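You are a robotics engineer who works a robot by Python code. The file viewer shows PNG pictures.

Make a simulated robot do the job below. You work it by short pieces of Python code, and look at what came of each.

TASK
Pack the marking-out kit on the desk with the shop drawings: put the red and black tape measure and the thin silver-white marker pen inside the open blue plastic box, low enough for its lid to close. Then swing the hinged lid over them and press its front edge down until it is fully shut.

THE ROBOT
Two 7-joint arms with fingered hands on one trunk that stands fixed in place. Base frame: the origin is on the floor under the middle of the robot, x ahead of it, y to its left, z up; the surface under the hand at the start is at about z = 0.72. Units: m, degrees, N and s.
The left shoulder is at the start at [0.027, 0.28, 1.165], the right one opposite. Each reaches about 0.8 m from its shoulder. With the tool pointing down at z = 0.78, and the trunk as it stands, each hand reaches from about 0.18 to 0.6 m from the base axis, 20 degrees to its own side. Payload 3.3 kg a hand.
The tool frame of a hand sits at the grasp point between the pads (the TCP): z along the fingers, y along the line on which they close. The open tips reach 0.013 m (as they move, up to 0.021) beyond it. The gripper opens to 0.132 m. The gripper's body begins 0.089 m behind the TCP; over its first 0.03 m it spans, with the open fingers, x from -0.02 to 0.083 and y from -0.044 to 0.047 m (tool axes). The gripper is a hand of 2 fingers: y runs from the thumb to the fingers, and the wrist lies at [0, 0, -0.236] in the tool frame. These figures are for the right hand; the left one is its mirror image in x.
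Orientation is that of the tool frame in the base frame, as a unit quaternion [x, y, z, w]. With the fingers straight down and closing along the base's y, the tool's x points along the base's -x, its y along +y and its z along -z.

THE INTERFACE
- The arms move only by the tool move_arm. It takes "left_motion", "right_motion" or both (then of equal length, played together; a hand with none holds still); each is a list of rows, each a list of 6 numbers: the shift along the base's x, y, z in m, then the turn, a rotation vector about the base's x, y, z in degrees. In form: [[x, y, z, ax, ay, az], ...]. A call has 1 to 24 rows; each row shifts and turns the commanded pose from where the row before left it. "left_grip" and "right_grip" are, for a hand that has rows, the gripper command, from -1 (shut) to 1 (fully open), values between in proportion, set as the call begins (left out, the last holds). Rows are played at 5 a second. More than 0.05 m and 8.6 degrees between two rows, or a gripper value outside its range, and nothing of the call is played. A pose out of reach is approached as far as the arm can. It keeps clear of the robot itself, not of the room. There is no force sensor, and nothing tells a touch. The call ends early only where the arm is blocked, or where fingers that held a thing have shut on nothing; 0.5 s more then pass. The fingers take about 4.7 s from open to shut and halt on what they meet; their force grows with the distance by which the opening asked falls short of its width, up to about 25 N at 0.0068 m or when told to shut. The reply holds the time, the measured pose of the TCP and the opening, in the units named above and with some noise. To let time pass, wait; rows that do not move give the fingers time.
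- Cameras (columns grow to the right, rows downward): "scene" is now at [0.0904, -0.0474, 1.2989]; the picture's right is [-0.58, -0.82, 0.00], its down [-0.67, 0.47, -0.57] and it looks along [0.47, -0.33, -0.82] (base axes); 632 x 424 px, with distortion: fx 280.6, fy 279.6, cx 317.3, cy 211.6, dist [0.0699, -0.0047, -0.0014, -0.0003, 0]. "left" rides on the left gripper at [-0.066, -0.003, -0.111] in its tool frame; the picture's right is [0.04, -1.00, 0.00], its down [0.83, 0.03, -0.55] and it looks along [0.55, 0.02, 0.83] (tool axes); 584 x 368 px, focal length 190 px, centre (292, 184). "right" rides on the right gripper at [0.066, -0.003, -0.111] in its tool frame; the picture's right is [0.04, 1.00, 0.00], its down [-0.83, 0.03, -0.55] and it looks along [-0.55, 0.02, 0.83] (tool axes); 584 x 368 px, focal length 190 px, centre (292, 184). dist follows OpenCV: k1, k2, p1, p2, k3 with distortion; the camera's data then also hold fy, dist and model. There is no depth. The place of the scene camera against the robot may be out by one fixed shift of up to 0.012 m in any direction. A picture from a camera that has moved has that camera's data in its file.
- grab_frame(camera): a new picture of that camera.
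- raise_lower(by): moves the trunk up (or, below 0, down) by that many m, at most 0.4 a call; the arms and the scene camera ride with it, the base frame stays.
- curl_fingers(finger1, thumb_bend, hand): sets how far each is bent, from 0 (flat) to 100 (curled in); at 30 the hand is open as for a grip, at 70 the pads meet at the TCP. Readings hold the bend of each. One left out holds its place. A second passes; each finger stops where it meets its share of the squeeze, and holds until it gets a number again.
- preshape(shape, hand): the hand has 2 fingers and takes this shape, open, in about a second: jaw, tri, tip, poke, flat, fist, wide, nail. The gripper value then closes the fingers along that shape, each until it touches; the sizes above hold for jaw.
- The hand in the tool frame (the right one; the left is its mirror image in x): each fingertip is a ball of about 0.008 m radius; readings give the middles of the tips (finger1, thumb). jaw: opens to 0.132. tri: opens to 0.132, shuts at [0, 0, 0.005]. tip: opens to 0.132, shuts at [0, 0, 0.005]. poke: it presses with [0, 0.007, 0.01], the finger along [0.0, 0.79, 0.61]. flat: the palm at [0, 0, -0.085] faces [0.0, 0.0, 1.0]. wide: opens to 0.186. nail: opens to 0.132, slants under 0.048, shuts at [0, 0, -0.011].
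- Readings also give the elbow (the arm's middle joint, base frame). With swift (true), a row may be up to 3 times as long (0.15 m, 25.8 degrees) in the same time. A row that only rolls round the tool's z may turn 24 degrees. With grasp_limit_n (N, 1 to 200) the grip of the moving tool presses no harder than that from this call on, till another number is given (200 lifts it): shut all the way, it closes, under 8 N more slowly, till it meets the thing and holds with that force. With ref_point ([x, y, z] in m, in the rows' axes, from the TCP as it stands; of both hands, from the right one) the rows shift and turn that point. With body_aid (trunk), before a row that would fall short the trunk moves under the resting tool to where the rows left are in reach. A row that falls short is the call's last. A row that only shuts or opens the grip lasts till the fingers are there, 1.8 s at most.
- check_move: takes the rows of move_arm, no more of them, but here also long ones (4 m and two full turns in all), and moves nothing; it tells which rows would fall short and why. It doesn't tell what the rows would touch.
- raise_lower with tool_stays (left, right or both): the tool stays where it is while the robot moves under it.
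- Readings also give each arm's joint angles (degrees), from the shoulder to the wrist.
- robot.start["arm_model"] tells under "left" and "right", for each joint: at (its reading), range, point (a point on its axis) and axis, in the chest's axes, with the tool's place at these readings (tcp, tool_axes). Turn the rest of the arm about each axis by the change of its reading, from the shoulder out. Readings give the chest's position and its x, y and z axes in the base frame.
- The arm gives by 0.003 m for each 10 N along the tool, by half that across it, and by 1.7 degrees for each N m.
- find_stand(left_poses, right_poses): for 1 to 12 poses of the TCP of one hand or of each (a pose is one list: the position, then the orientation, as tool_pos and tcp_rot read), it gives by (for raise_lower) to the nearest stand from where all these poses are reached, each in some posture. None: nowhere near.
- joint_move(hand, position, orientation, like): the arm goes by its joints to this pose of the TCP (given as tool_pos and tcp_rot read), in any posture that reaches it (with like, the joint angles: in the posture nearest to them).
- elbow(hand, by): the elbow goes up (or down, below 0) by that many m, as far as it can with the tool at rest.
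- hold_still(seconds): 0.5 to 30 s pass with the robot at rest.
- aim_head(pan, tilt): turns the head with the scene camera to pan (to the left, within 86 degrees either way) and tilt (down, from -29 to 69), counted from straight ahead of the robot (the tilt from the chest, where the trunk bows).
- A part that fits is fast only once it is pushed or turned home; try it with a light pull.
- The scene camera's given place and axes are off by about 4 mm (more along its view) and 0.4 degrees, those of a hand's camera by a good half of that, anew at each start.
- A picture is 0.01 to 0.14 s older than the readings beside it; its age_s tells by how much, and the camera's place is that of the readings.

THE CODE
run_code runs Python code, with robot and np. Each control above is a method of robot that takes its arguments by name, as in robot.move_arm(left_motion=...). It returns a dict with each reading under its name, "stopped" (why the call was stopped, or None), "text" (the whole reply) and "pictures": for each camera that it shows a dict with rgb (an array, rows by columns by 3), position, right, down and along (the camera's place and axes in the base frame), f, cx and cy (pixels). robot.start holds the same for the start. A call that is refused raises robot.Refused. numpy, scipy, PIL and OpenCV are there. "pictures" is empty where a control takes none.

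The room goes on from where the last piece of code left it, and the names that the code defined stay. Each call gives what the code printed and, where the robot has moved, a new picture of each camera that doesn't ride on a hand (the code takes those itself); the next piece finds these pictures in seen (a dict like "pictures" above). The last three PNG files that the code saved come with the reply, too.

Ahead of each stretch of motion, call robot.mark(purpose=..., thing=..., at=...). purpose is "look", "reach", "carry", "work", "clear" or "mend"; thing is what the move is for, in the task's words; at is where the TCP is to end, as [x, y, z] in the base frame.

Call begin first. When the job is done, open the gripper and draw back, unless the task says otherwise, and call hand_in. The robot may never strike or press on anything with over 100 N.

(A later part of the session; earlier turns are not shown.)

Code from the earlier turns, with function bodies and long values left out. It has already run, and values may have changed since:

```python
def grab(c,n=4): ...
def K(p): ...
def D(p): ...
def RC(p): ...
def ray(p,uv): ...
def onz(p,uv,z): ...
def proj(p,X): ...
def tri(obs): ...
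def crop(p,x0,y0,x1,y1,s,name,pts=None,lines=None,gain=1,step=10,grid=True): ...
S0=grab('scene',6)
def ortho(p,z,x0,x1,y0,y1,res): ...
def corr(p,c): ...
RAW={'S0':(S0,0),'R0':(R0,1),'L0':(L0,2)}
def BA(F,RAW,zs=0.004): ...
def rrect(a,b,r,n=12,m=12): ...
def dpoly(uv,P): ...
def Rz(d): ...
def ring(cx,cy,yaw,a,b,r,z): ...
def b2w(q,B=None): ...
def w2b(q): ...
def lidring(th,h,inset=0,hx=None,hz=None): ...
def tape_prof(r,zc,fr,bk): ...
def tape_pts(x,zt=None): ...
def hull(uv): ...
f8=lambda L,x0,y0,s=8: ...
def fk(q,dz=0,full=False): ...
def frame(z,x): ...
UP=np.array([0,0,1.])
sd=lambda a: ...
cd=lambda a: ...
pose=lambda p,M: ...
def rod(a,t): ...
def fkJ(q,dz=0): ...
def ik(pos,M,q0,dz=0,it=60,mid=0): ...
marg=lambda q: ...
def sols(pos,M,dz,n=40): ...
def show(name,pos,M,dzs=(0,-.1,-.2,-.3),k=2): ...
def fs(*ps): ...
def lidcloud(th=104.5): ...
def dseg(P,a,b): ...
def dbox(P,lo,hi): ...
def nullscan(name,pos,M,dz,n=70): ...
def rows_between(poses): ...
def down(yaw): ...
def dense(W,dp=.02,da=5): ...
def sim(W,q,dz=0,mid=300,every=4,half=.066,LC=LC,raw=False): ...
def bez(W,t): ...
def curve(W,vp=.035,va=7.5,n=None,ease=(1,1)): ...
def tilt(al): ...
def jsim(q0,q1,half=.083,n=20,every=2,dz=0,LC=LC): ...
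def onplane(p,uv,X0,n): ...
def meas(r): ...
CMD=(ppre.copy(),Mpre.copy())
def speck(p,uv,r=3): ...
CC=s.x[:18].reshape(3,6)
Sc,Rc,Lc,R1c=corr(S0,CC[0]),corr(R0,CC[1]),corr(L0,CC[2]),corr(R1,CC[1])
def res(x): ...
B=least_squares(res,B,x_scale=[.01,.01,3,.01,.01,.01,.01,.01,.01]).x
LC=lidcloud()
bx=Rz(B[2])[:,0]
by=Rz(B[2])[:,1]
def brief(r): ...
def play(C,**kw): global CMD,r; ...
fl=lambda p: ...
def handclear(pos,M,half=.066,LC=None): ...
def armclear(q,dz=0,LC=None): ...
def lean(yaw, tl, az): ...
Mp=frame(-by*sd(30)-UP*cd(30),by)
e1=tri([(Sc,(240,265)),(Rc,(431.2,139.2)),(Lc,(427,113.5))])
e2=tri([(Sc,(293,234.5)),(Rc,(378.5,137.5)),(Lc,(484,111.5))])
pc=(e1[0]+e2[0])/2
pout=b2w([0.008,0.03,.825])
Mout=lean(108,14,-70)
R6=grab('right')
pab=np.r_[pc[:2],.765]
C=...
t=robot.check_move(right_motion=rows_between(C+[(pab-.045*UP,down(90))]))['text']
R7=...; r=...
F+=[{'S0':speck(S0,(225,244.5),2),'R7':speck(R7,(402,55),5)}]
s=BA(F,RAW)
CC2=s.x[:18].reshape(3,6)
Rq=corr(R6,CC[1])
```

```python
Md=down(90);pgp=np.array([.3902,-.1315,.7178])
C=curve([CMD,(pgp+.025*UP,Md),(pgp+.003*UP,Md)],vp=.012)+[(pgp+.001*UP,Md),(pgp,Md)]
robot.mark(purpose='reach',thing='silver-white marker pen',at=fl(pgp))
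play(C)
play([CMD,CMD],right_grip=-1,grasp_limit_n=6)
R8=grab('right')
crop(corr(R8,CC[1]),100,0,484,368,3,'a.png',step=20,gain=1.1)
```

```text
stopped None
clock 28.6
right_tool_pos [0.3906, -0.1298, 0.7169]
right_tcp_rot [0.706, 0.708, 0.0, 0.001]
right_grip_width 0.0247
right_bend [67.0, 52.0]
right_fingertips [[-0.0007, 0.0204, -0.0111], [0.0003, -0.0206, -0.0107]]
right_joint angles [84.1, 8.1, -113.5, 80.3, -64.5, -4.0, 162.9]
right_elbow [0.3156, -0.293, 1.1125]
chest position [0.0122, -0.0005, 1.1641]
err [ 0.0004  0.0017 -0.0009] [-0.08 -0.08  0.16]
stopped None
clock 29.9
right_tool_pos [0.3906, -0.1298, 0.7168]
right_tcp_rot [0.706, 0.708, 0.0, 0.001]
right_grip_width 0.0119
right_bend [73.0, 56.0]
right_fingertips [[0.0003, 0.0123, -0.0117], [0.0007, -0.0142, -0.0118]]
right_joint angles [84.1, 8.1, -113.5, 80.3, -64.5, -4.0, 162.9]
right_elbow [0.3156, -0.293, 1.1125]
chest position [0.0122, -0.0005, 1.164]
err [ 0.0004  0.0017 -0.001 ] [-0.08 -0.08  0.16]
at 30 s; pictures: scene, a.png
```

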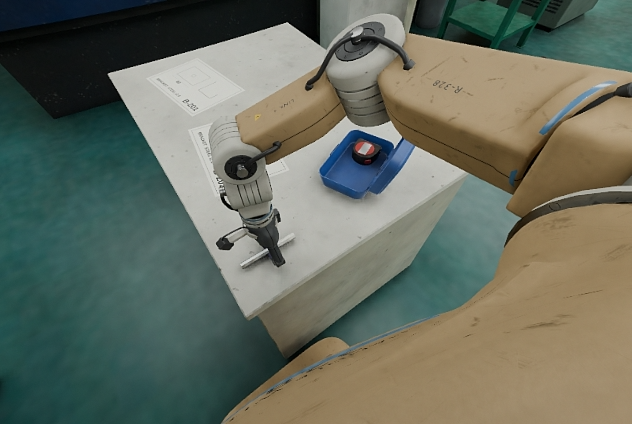

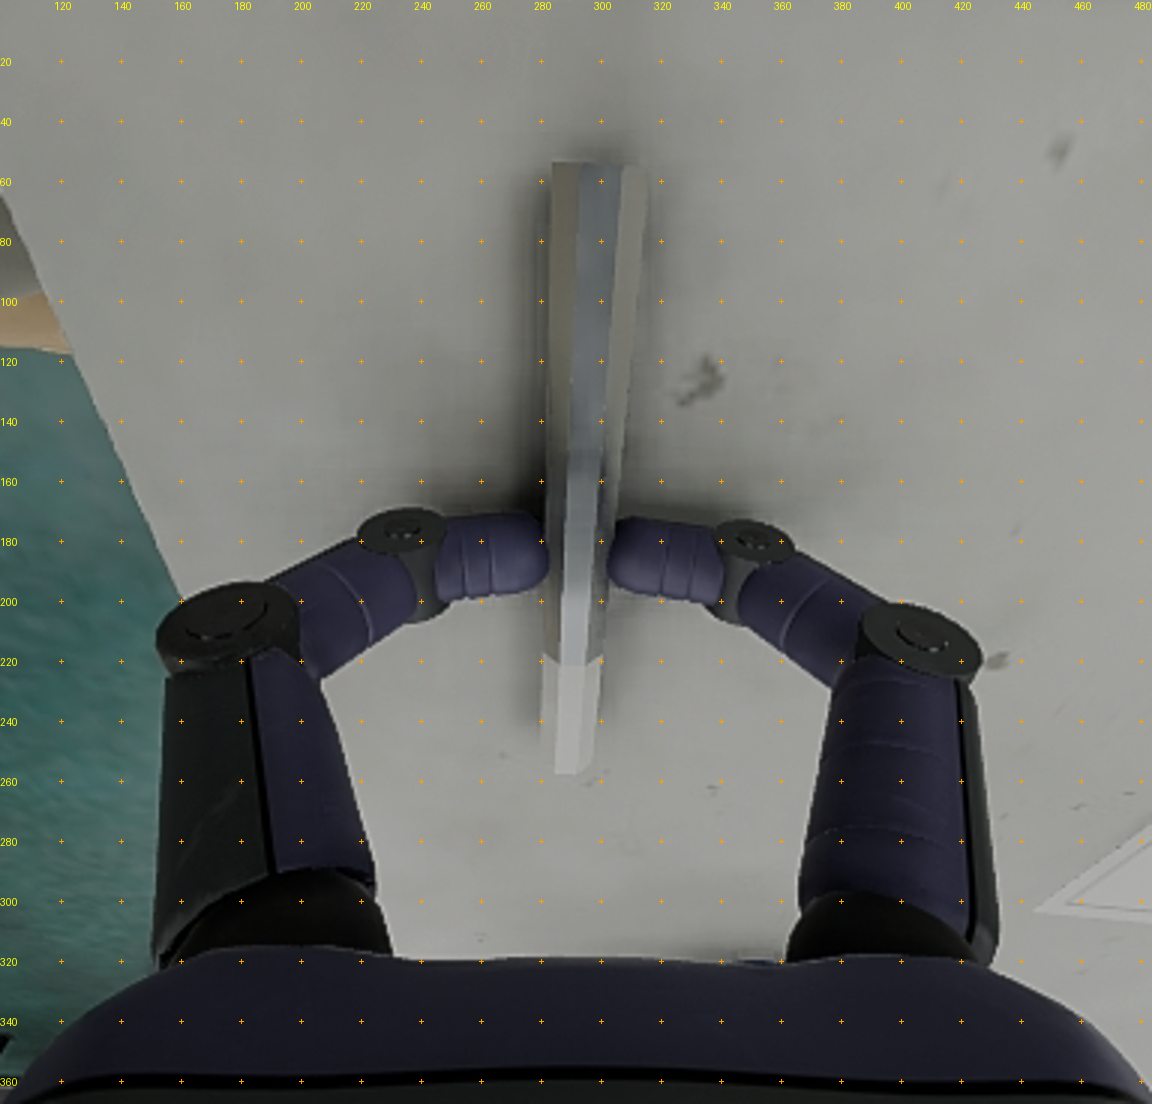

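```python
Mq=down(B[2]+50);ppl=b2w([0.0,.033,.722])
h0=(pgp+.024*UP,Md);hov=(np.r_[ppl[:2],.772],Mq)
C=[CMD,(pgp+.008*UP,Md),(pgp+.016*UP,Md)]+curve([h0,(pgp+.085*UP+[.003,-.02,0],Md),(np.r_[ppl[:2]+[-.008,.04],.805],down(80)),hov],vp=.026,va=5,ease=(1,1))
print(len(C)-1,[float(handclear(p,M,.066).min()) for p,M in C]);print(np.array([np.r_[w2b(p),w2b(p-.07*M[:,0])] for p,M in C]).round(3))
t=robot.check_move(right_motion=rows_between(C+[(ppl,Mq)]))['text'];print(t)
if t.startswith('every'):
    robot.mark(purpose='carry',thing='silver-white marker pen',at=fl(ppl))
    play(C)
    S9=grab('scene');R9=grab('right')
    crop(corr(R9,CC[1]),0,0,584,368,2,'a.png',lines=[ring(*B[:7]),[ppl+.01*UP+.069*Mq[:,0],ppl+.01*UP-.071*Mq[:,0]]],step=20,gain=1.3)
    crop(corr(S9,CC[0]),290,70,460,220,6,'b.png',lines=[ring(*B[:7])],grid=False,gain=1.3)
```

```text
18 [0.208, 0.209, 0.21, 0.211, 0.208, 0.197, 0.179, 0.161, 0.142, 0.124, 0.108, 0.095, 0.083, 0.062, 0.045, 0.032, 0.026, 0.023, 0.021]
[[ 0.059  0.33   0.718  0.031  0.266  0.718]
 [ 0.059  0.33   0.726  0.031  0.266  0.726]
 [ 0.059  0.33   0.734  0.031  0.266  0.734]
 [ 0.059  0.33   0.742  0.031  0.266  0.742]
 [ 0.058  0.325  0.75   0.029  0.262  0.75 ]
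 [ 0.055  0.312  0.762  0.026  0.249  0.762]
 [ 0.051  0.291  0.773  0.021  0.228  0.773]
 [ 0.046  0.269  0.78   0.016  0.206  0.78 ]
 [ 0.042  0.246  0.785  0.01   0.183  0.785]
 [ 0.037  0.222  0.789  0.004  0.161  0.789]
 [ 0.033  0.199  0.791 -0.001  0.138  0.791]
 [ 0.028  0.175  0.793 -0.007  0.115  0.793]
 [ 0.024  0.152  0.793 -0.013  0.092  0.793]
 [ 0.019  0.128  0.793 -0.019  0.069  0.793]
 [ 0.014  0.104  0.791 -0.025  0.046  0.791]
 [ 0.01   0.081  0.788 -0.031  0.024  0.788]
 [ 0.005  0.058  0.783 -0.037  0.002  0.783]
 [ 0.002  0.041  0.777 -0.042 -0.013  0.777]
 [ 0.     0.033  0.772 -0.045 -0.021  0.772]]
every row is in reach
right fingertips at the last pose, as now bent (base frame): [[0.469, -0.429, 0.734], [0.444, -0.422, 0.734]]
stopped None
clock 34.9
right_tool_pos [0.4567, -0.4262, 0.7724]
right_tcp_rot [0.8, 0.6, 0.0, 0.001]
right_grip_width 0.0111
right_bend [73.0, 56.0]
right_fingertips [[0.0003, 0.0123, -0.0117], [0.0007, -0.0142, -0.0118]]
right_joint angles [93.7, 40.5, -119.1, 64.9, -64.5, 12.4, 133.1]
right_elbow [0.2659, -0.4499, 1.1565]
chest position [0.0123, -0.0022, 1.1644]
err [-0.0006  0.0004  0.0004] [-0.09 -0.07 -0.33]
at 35 s; pictures: scene, a.png, b.png
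```

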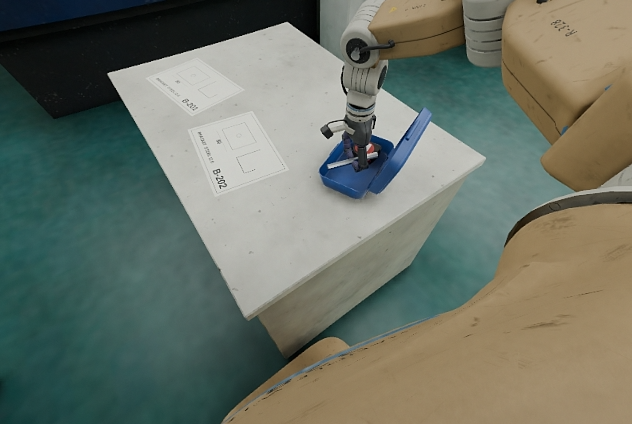

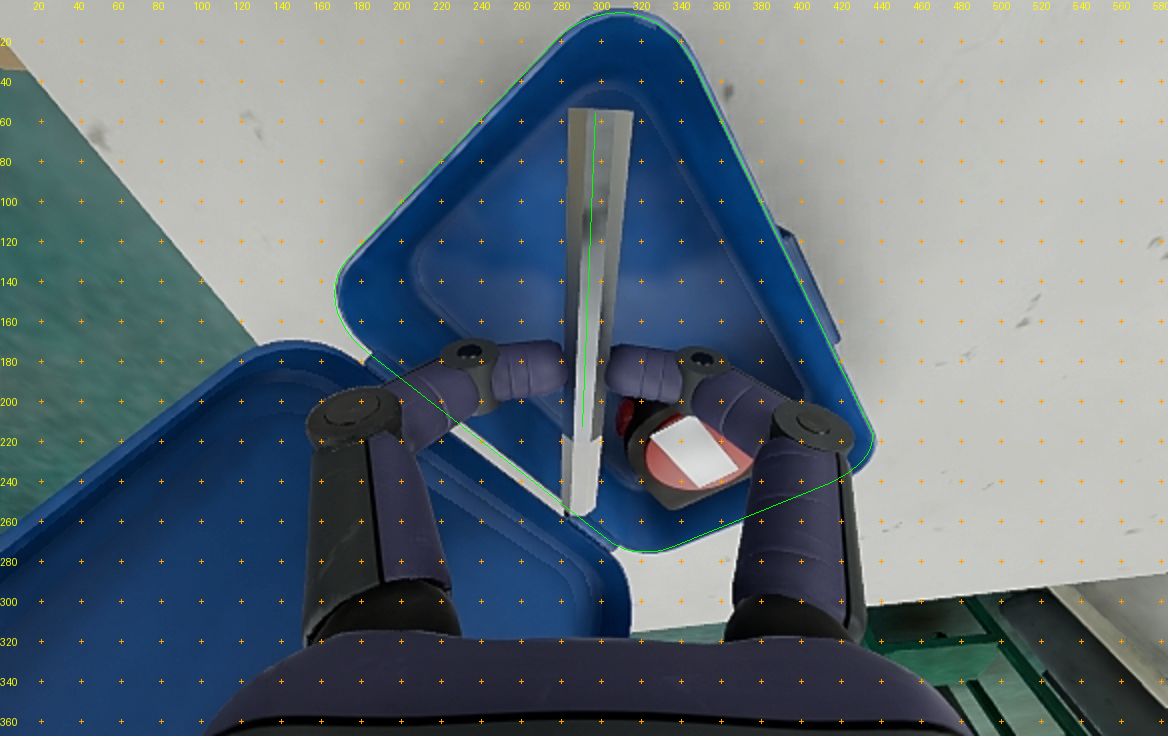

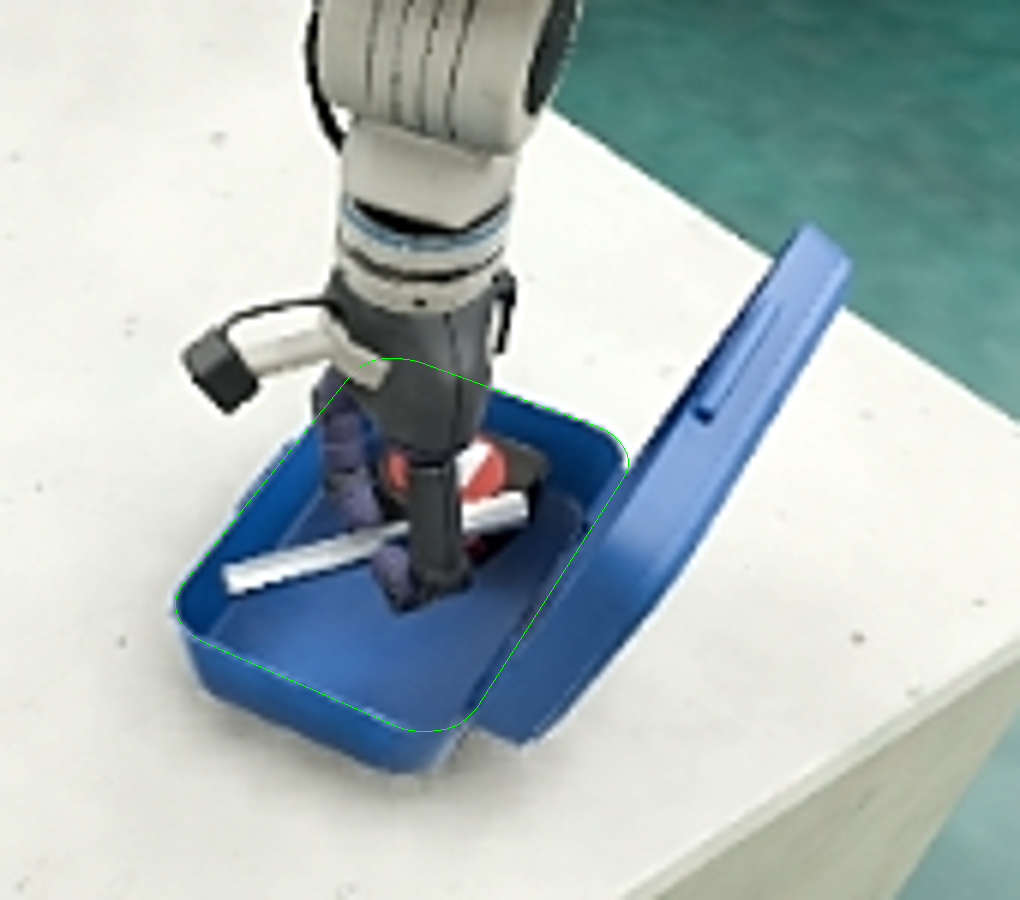

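```python
ppl=b2w([0.0,.033,.7215])
C=curve([CMD,(ppl+.003*UP,Mq)],vp=.012)+[(ppl+.001*UP,Mq),(ppl,Mq)]
robot.mark(purpose='carry',thing='silver-white marker pen',at=fl(ppl))
play(C)
robot.mark(purpose='clear',thing='silver-white marker pen',at=fl(ppl))
play([CMD,CMD],right_grip=2*.026/.132-1)
R10=grab('right')
crop(corr(R10,CC[1]),0,0,584,368,2,'a.png',grid=False,gain=1.3)
HX,HZ=-B[3]-.003,B[6]
def lidpt(th,s,h,y=0): return b2w([HX+s*cd(th)-h*sd(th),y,HZ+s*sd(th)+h*cd(th)])
def pushpose(th,s=.12,h=.032,tl=None):
    tl=np.interp(th,[0,104.5],[4,32]) if tl is None else tl
    M=lean(B[2]+180,tl,B[2]);return (lidpt(th,s,h)+.0115*M[:,2],M)
pb=pushpose(104.5,.12,.05)
top=(b2w([-.085,.015,.935]),lean(165,18,B[2]))
C=curve([[CMD,(ppl+.10*UP,Mq),(b2w([-.02,.03,.935]),lean(125,8,B[2])),top],[top,(b2w([-.13,.005,.935]),lean(190,26,B[2])),(pb[0]+.04*UP-.008*bx,pb[1]),pb]],vp=.03,va=8.3)
print(len(C)-1)
ARC=[pushpose(t) for t in np.linspace(104.5,0,8)]
q=sim(C,np.array(r['right_joint angles']),every=2,raw=True,half=.068,LC=LC)
q=sim(ARC,q,every=1,raw=True,LC=LC)
print(robot.check_move(right_motion=rows_between(C[::2]+[C[-1]]+ARC))['text'])
```

```text
stopped None
clock 36.8
right_tool_pos [0.4585, -0.4249, 0.7203]
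right_tcp_rot [0.8, 0.6, 0.001, 0.002]
right_grip_width 0.0097
right_bend [72.0, 57.0]
right_fingertips [[0.0008, 0.0129, -0.0109], [0.0007, -0.0142, -0.0118]]
right_joint angles [85.7, 37.3, -119.1, 57.2, -58.6, 12.5, 130.9]
right_elbow [0.2701, -0.4365, 1.1228]
chest position [0.0122, -0.002, 1.1645]
err [ 0.0012  0.0017 -0.0012] [-0.11 -0.23 -0.33]
stopped None
clock 38.5
right_tool_pos [0.4571, -0.4261, 0.7209]
right_tcp_rot [0.8, 0.6, 0.0, 0.001]
right_grip_width 0.0246
right_bend [70.0, 54.0]
right_fingertips [[-0.0002, 0.0181, -0.0124], [0.0005, -0.0179, -0.0132]]
right_joint angles [85.6, 37.2, -119.1, 56.9, -58.6, 12.6, 130.9]
right_elbow [0.2698, -0.4357, 1.1234]
chest position [0.0123, -0.0022, 1.1644]
err [-0.0002  0.0005 -0.0006] [-0.09 -0.07 -0.33]
21
0 [ 0.457 -0.427  0.722] [  85.   36. -119.   55.  -59.   13.  130.] e0.000 [ 0.27 -0.43  1.12] [0.013 0.048 0.058] 0.108
2 [ 0.457 -0.427  0.754] [  90.   40. -118.   61.  -63.   12.  129.] e0.000 [ 0.27 -0.45  1.14] [0.018 0.054 0.058] 0.113
4 [ 0.452 -0.43   0.811] [  99.   45. -119.   73.  -67.   11.  123.] e0.000 [ 0.25 -0.47  1.18] [0.033 0.047 0.071] 0.134
6 [ 0.444 -0.436  0.859] [ 109.   51. -122.   83.  -69.   11.  110.] e0.000 [ 0.23 -0.49  1.21] [0.019 0.054 0.092] 0.159
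8 [ 0.434 -0.443  0.891] [ 118.   56. -124.   90.  -70.   11.   96.] e0.000 [ 0.2  -0.51  1.23] [0.018 0.071 0.11 ] 0.178
10 [ 0.421 -0.452  0.914] [ 125.   62. -126.   96.  -71.   11.   80.] e0.000 [ 0.17 -0.53  1.24] [0.007 0.085 0.123] 0.192
12 [ 0.407 -0.463  0.929] [ 131.   68. -128.  100.  -72.   10.   63.] e0.000 [ 0.14 -0.54  1.23] [0.003 0.098 0.131] 0.202
14 [ 0.389 -0.476  0.935] [ 136.   77. -128.  104.  -74.   10.   43.] e0.000 [ 0.11 -0.56  1.21] [0.008 0.106 0.135] 0.206
16 [ 0.367 -0.493  0.93 ] [ 139.   88. -126.  108.  -78.    6.   22.] e0.000 [ 0.06 -0.57  1.18] [0.011 0.109 0.135] 0.206
18 [ 0.346 -0.508  0.911] [ 129.  100. -115.  110.  -75.    4.   -1.] e0.000 [ 0.02 -0.57  1.14] [0.004 0.102 0.128] 0.199
20 [ 0.337 -0.516  0.867] [ 120.  105. -118.  109.  -61.    4.  -20.] e0.000 [-0.01 -0.57  1.13] [0.007 0.074 0.102] 0.172
21 [ 0.338 -0.516  0.855] [ 117.  105. -120.  108.  -57.    4.  -20.] e0.000 [-0.01 -0.57  1.13] [0.007 0.064 0.093] 0.163
0 [ 0.354 -0.509  0.86 ] [ 116.  101. -120.  108.  -55.    3.  -17.] e0.000 [ 0.01 -0.57  1.14] [0.    0.058 0.084] 0.155
1 [ 0.381 -0.497  0.872] [ 115.   92. -118.  105.  -58.    3.  -10.] e0.000 [ 0.05 -0.57  1.16] [0.    0.05  0.075] 0.147
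2 [ 0.41  -0.484  0.875] [ 114.   81. -118.  100.  -59.    4.   -5.] e0.000 [ 0.1  -0.56  1.18] [0.014 0.042 0.07 ] 0.14
3 [ 0.438 -0.471  0.87 ] [ 111.   71. -118.   93.  -60.    6.   -1.] e0.000 [ 0.15 -0.55  1.19] [0.044 0.032 0.07 ] 0.138
4 [ 0.464 -0.459  0.858] [ 107.   61. -118.   83.  -60.    9.    0.] e0.000 [ 0.19 -0.52  1.19] [0.072 0.016 0.074] 0.14
5 [ 0.487 -0.449  0.838] [ 103.   51. -119.   72.  -60.   13.   -0.] e0.000 [ 0.23 -0.49  1.19] [0.097 0.011 0.083] 0.145
6 [ 0.504 -0.442  0.812] [  98.   41. -121.   57.  -60.   19.   -2.] e0.000 [ 0.27 -0.45  1.17] [0.105 0.031 0.092] 0.151
7 [ 0.515 -0.437  0.782] [  91.   29. -127.   38.  -60.   29.   -6.] e0.000 [ 0.3  -0.4   1.14] [0.11  0.048 0.101] 0.157
every row is in reach
right fingertips at the last pose, as now bent (base frame): [[0.507, -0.42, 0.794], [0.522, -0.453, 0.795]]
at 39 s; pictures: scene, a.png
```

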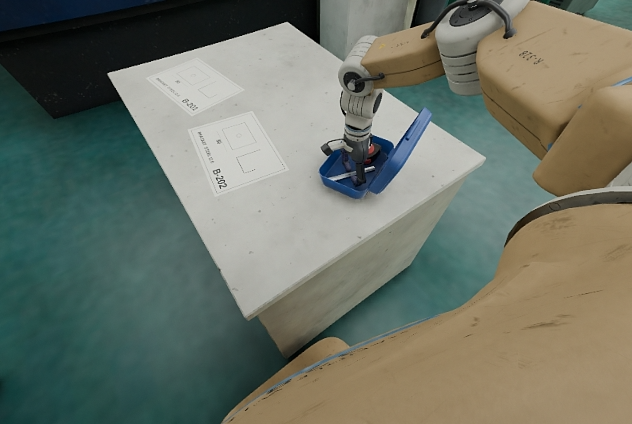

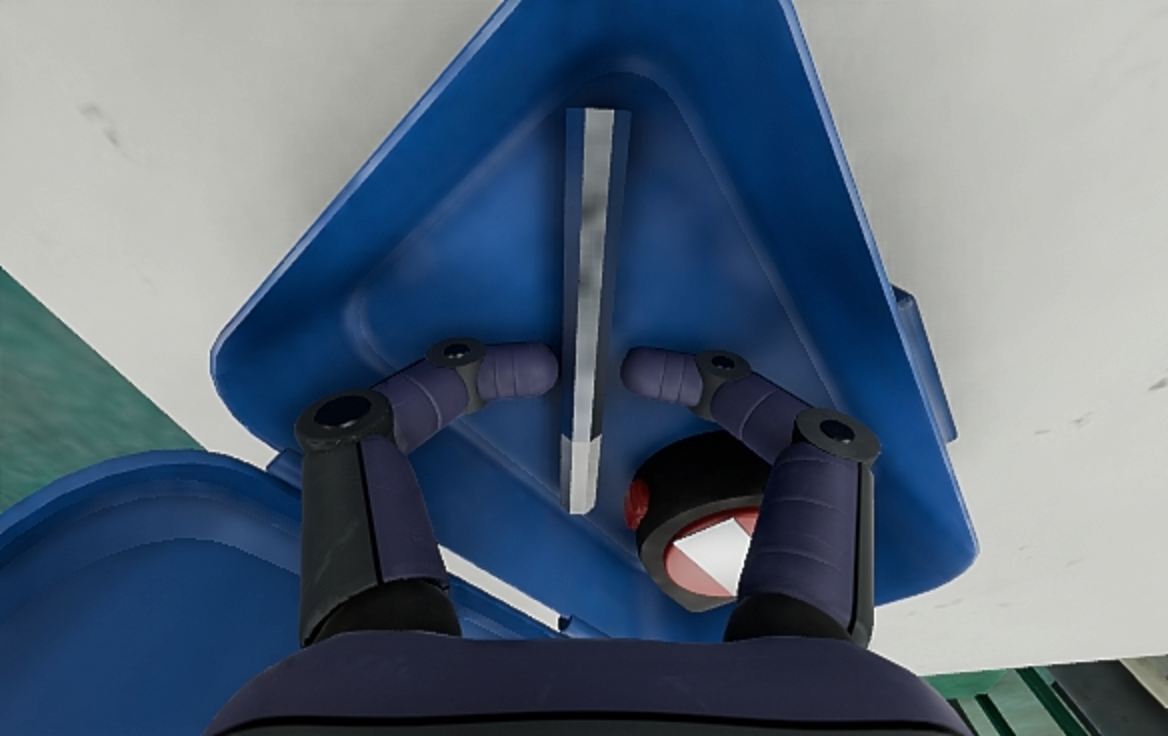

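```python
def lidcloud2(th): return np.r_[lidcloud(th),[lidpt(th,s,h,y) for s in (.143,.15) for h in (-.014,-.007,0) for y in np.linspace(-.037,.037,9)]]
LC=lidcloud2(104.5)
def nailclear(pos,M,LC):
    Q=(LC-pos)@M;Q2=Q.copy();Q2[:,1]=abs(Q2[:,1])
    J=np.array([[0,.02,-.0115],[0,.04,-.026],[0,.054,-.056],[0,.03,-.095]])
    return round(min(dseg(Q2,J[0],J[1])-.0095,dseg(Q2,J[1],J[2])-.013,dseg(Q2,J[2],J[3])-.014,handclear(pos,M,.06,LC)[1:].min()),3)
pb=pushpose(104.5,.122,.052)
top=(b2w([-.088,.015,.937]),lean(165,18,B[2]))
up1=(ppl+.02*UP-.002*Mq[:,1],Mq)
C=[CMD,(ppl+.007*UP-.002*Mq[:,1],Mq)]+curve([[up1,(ppl+.11*UP,Mq),(b2w([-.015,.03,.937]),lean(125,8,B[2])),top],[top,(b2w([-.135,.005,.937]),lean(190,26,B[2])),(pb[0]+.04*UP-.012*bx,pb[1]),pb]],vp=.03,va=8.3)
print(len(C)-1,[float(nailclear(p,M,LC)) for p,M in C], Mq[:,1], corr(R10,CC[1])['right'])
t=robot.check_move(right_motion=rows_between(C))['text'];print(t)
if t.startswith('every') and len(C)<=25 and min(nailclear(p,M,LC) for p,M in C)>=.012:
    robot.mark(purpose='reach',thing='hinged lid of the blue box',at=fl(pb[0]))
    play(C)
    S11=grab('scene');R11=grab('right')
    Ls=[lidring(104.5,0),lidring(104.5,0.02,.002),lidring(104.5,0.024,.012)]
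    crop(corr(R11,CC[1]),0,0,584,368,2,'a.png',lines=Ls,grid=False,gain=1.4)
    crop(corr(S11,CC[0]),290,70,480,220,6,'b.png',lines=[ring(*B[:7])]+Ls,grid=False,gain=1.3)
```

```text
22 [0.021, 0.023, 0.027, 0.031, 0.04, 0.038, 0.03, 0.016, 0.012, 0.013, 0.013, 0.015, 0.019, 0.023, 0.023, 0.024, 0.027, 0.027, 0.026, 0.026, 0.018, 0.018, 0.019] [ 0.9616 -0.2745  0.    ] [ 0.9711 -0.2385  0.0026]
every row is in reach
right fingertips at the last pose, as now bent (base frame): [[0.323, -0.503, 0.867], [0.337, -0.536, 0.868]]
stopped None
clock 43.4
right_tool_pos [0.3343, -0.518, 0.8578]
right_tcp_rot [-0.201, 0.94, 0.059, 0.27]
right_grip_width 0.026
right_bend [67.0, 51.0]
right_fingertips [[-0.0005, 0.0207, -0.0115], [0.0002, -0.0215, -0.0106]]
right_joint angles [117.2, 105.9, -117.8, 109.0, -58.7, 3.8, -20.5]
right_elbow [-0.0171, -0.5663, 1.127]
chest position [0.0113, -0.0027, 1.1647]
err [-0.0018 -0.0012  0.001 ] [ 0.16 -0.02  0.11]
at 43 s; pictures: scene, a.png, b.png
```

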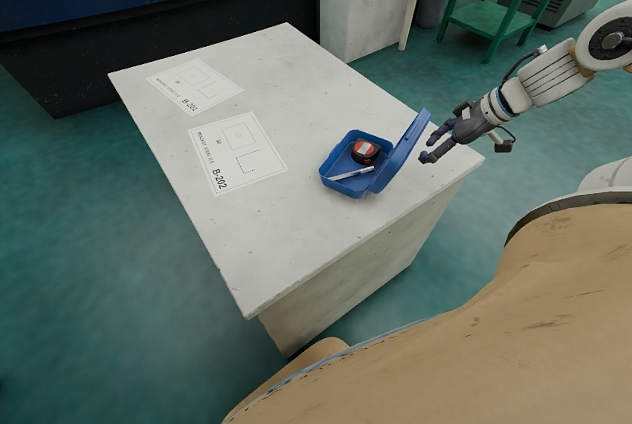

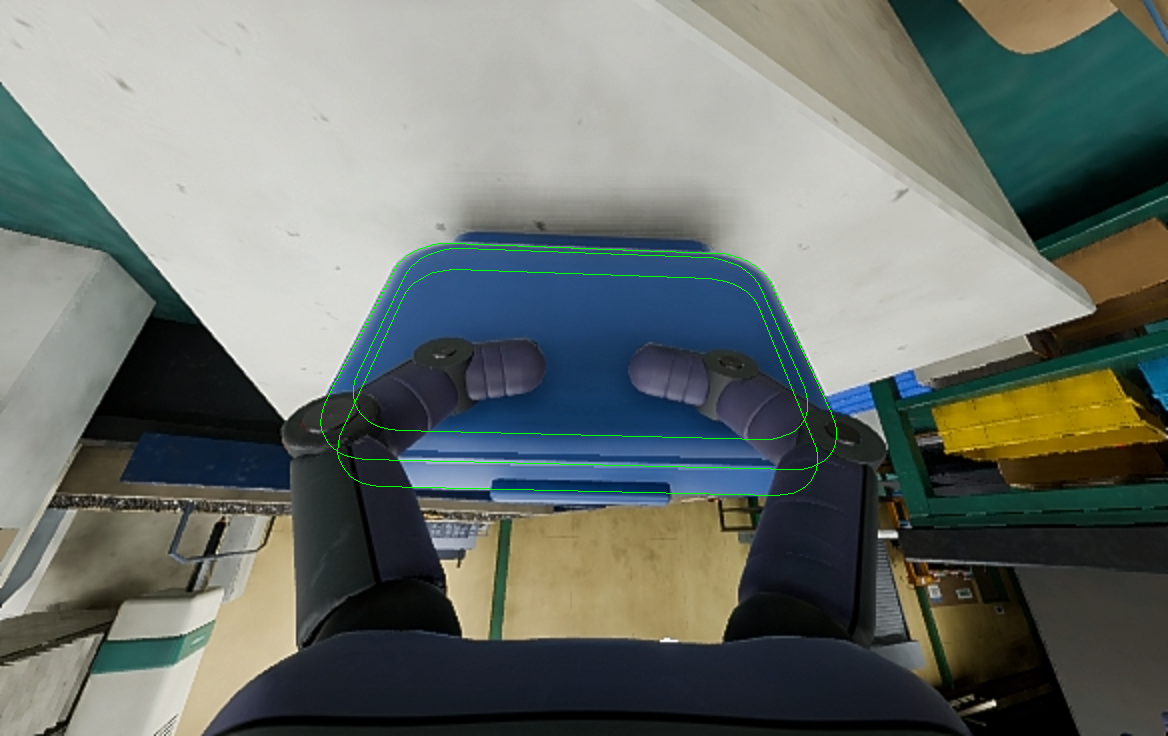

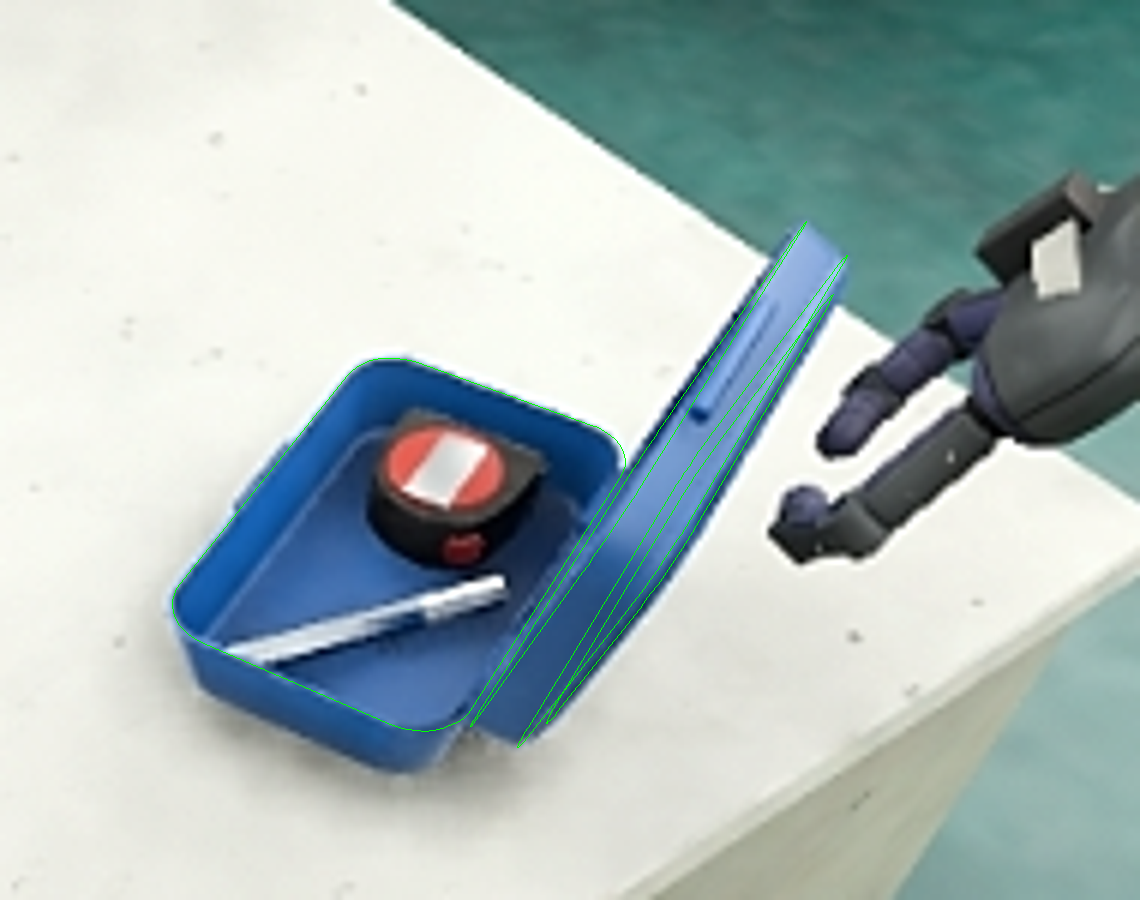

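```python
C=[CMD,pushpose(104.5,.121,.046),pushpose(104.5,.12,.039)]+[pushpose(t,.12,.035) for t in (103,99,94,88,82,76,70,64,58,53,50)]
robot.mark(purpose='work',thing='hinged lid of the blue box',at=fl(pushpose(0,.122,.035)[0]))
play(C,right_grip=-1,grasp_limit_n=200)
S12=grab('scene');R12=grab('right')
Ls=[lidring(50,0),lidring(50,0.02,.002)]
crop(corr(R12,CC[1]),0,0,584,368,2,'a.png',lines=Ls,grid=False,gain=1.4)
crop(corr(S12,CC[0]),290,70,480,220,6,'b.png',lines=[ring(*B[:7])]+Ls,grid=False,gain=1.3)
```

```text
stopped None
clock 46.3
right_tool_pos [0.4523, -0.4645, 0.8646]
right_tcp_rot [-0.207, 0.967, 0.034, 0.145]
right_grip_width 0.0
right_bend [76.0, 87.0]
right_fingertips [[-0.0003, 0.0049, -0.0113], [-0.0006, -0.0089, -0.0116]]
right_joint angles [113.2, 64.4, -123.5, 88.7, -58.3, 9.5, 1.5]
right_elbow [0.1677, -0.5349, 1.2029]
chest position [0.0109, -0.0014, 1.1644]
err [-0.0012 -0.0001 -0.0003] [0.19 0.38 0.15]
at 46 s; pictures: scene, a.png, b.png
```

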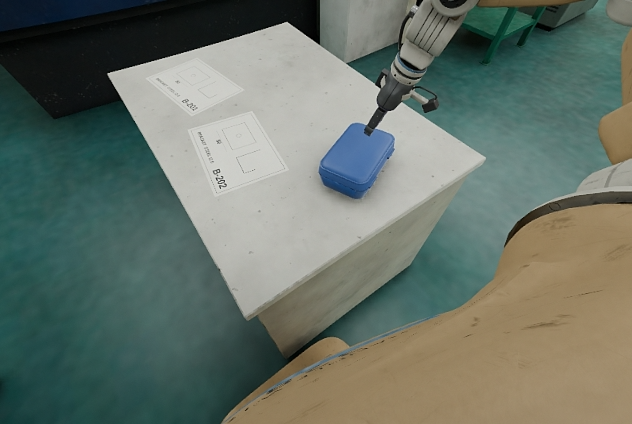

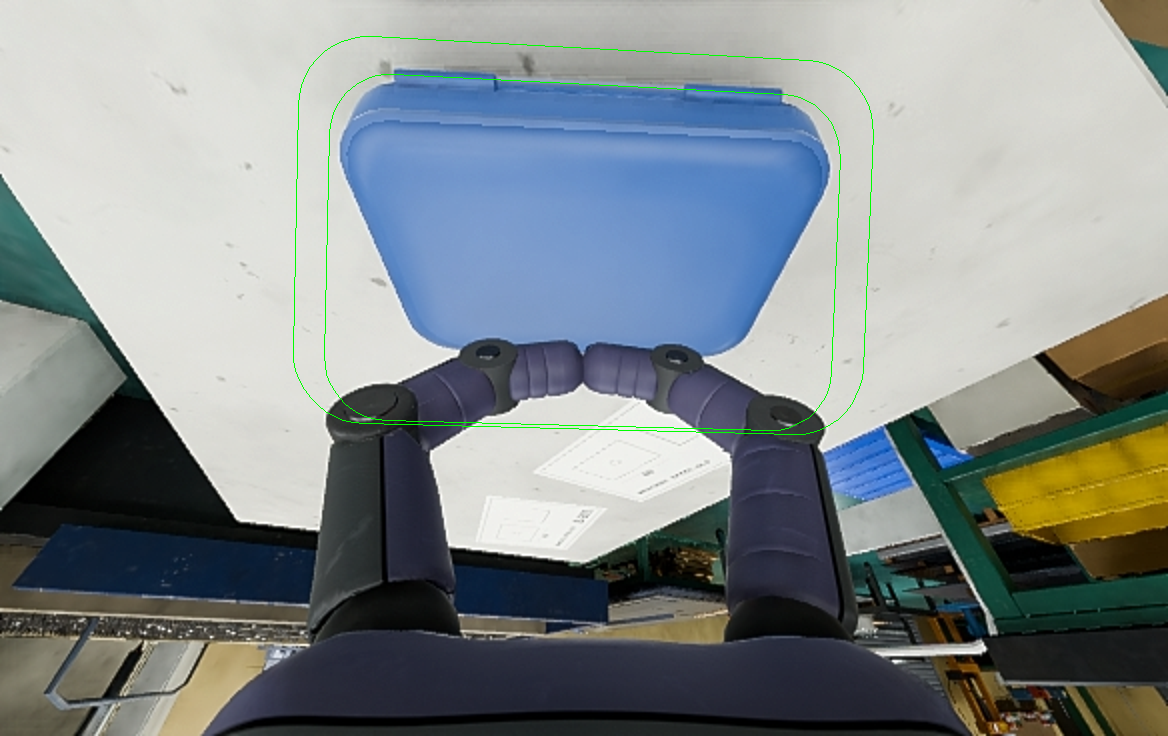

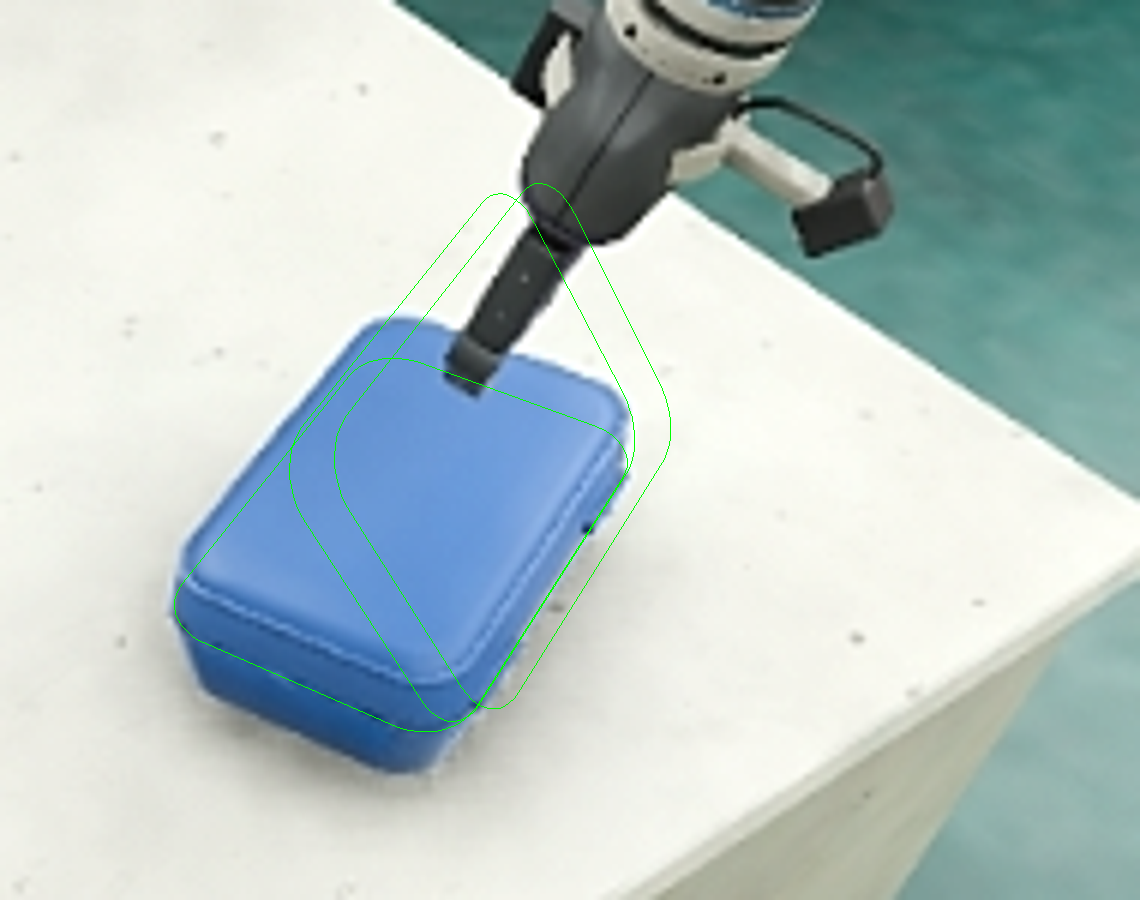

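```python
S12=grab('scene',12);L12=grab('left',12)
crop(corr(S12,CC[0]),310,115,400,205,12,'a.png',gain=1.7,grid=False)
crop(corr(S12,CC[0]),310,115,400,205,12,'b.png',gain=1.7,grid=False,lines=[lidring(2.5,0.019,.001),lidring(2.5,0.026,.012)])
crop(corr(L12,CC[2]),540,45,584,135,10,'c.png',gain=1.4,grid=False)
```

```text
at 46 s; pictures: a.png, b.png, c.png
```

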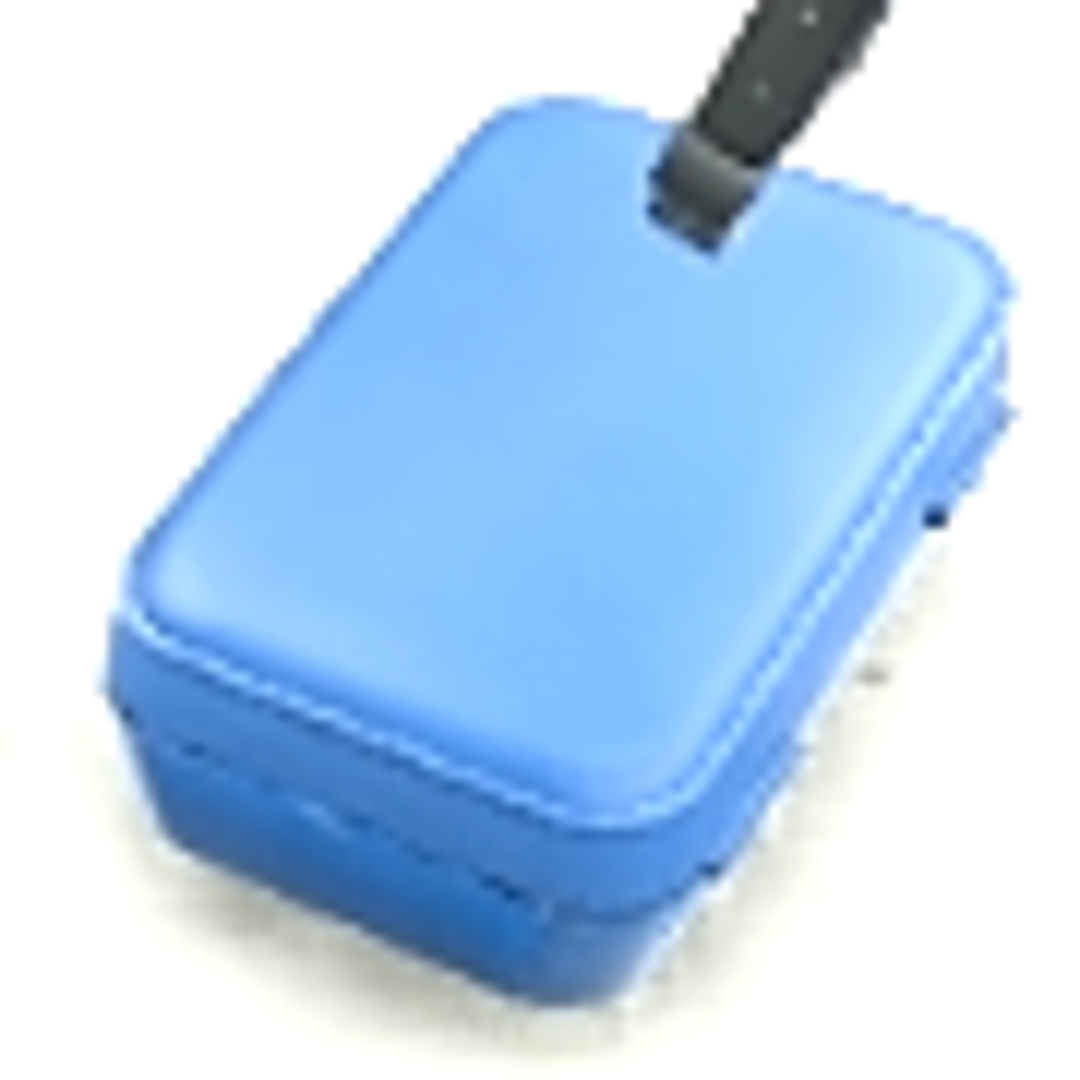

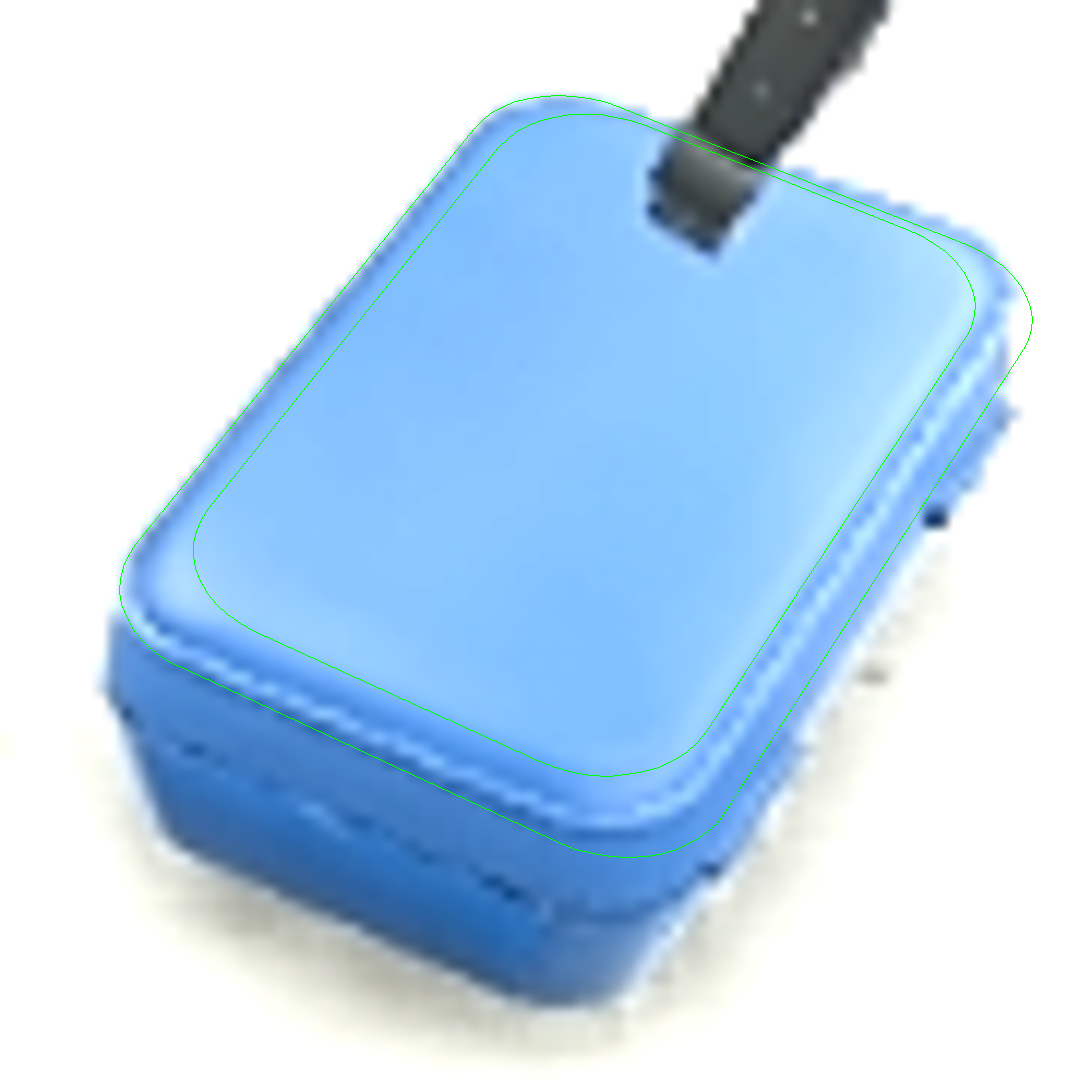

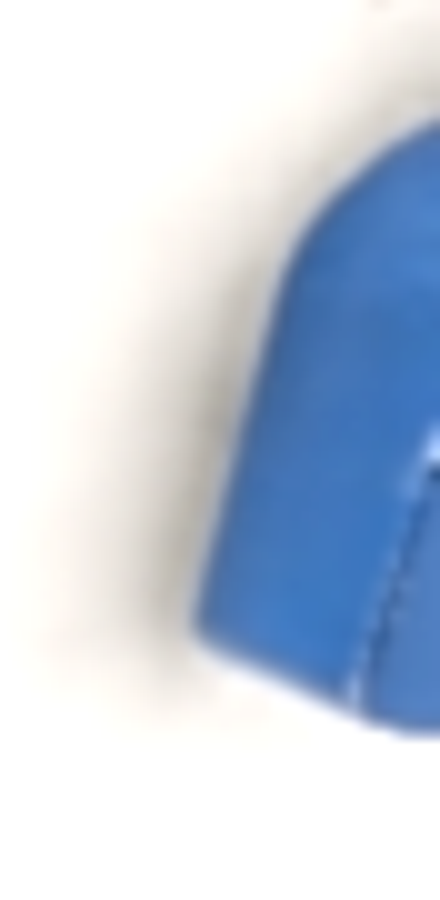

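```python
Mpr=lean(B[2]+180,2,B[2]);pr=lambda z:(b2w([.052,0.0,z]),Mpr)
C=curve([CMD,(b2w([.048,0,.835]),lean(B[2]+180,4,B[2])),pr(.798)],vp=.016,va=4)+[pr(z) for z in (.795,.792,.790,.788,.786,.784,.782)]
t=robot.check_move(right_motion=rows_between(C+[pr(.772)]))['text'];print(len(C),t)
if t.startswith('every'):
    robot.mark(purpose='work',thing='front edge of the hinged lid',at=fl(C[-1][0]))
    play(C)
    S13=grab('scene',12);R13=grab('right')
    crop(corr(S13,CC[0]),310,115,400,205,12,'a.png',gain=1.7,grid=False,lines=[lidring(2.5,0.019,.001)])
    crop(corr(R13,CC[1]),0,0,584,368,2,'b.png',grid=False,gain=1.2)
```

```text
17 every row is in reach
right fingertips at the last pose, as now bent (base frame): [[0.516, -0.431, 0.783], [0.522, -0.443, 0.784]]
stopped None
clock 49.8
right_tool_pos [0.5205, -0.4349, 0.789]
right_tcp_rot [-0.208, 0.978, 0.003, 0.017]
right_grip_width 0.0
right_bend [77.0, 89.0]
right_fingertips [[0.001, 0.0033, -0.0128], [-0.0004, -0.0074, -0.0139]]
right_joint angles [90.9, 22.7, -135.5, 30.2, -59.0, 37.8, -4.7]
right_elbow [0.3013, -0.3756, 1.14]
chest position [0.0106, 0.0003, 1.1651]
err [0.0023 0.0006 0.007 ] [-0.07 -0.01 -0.06]
at 50 s; pictures: scene, a.png, b.png
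```

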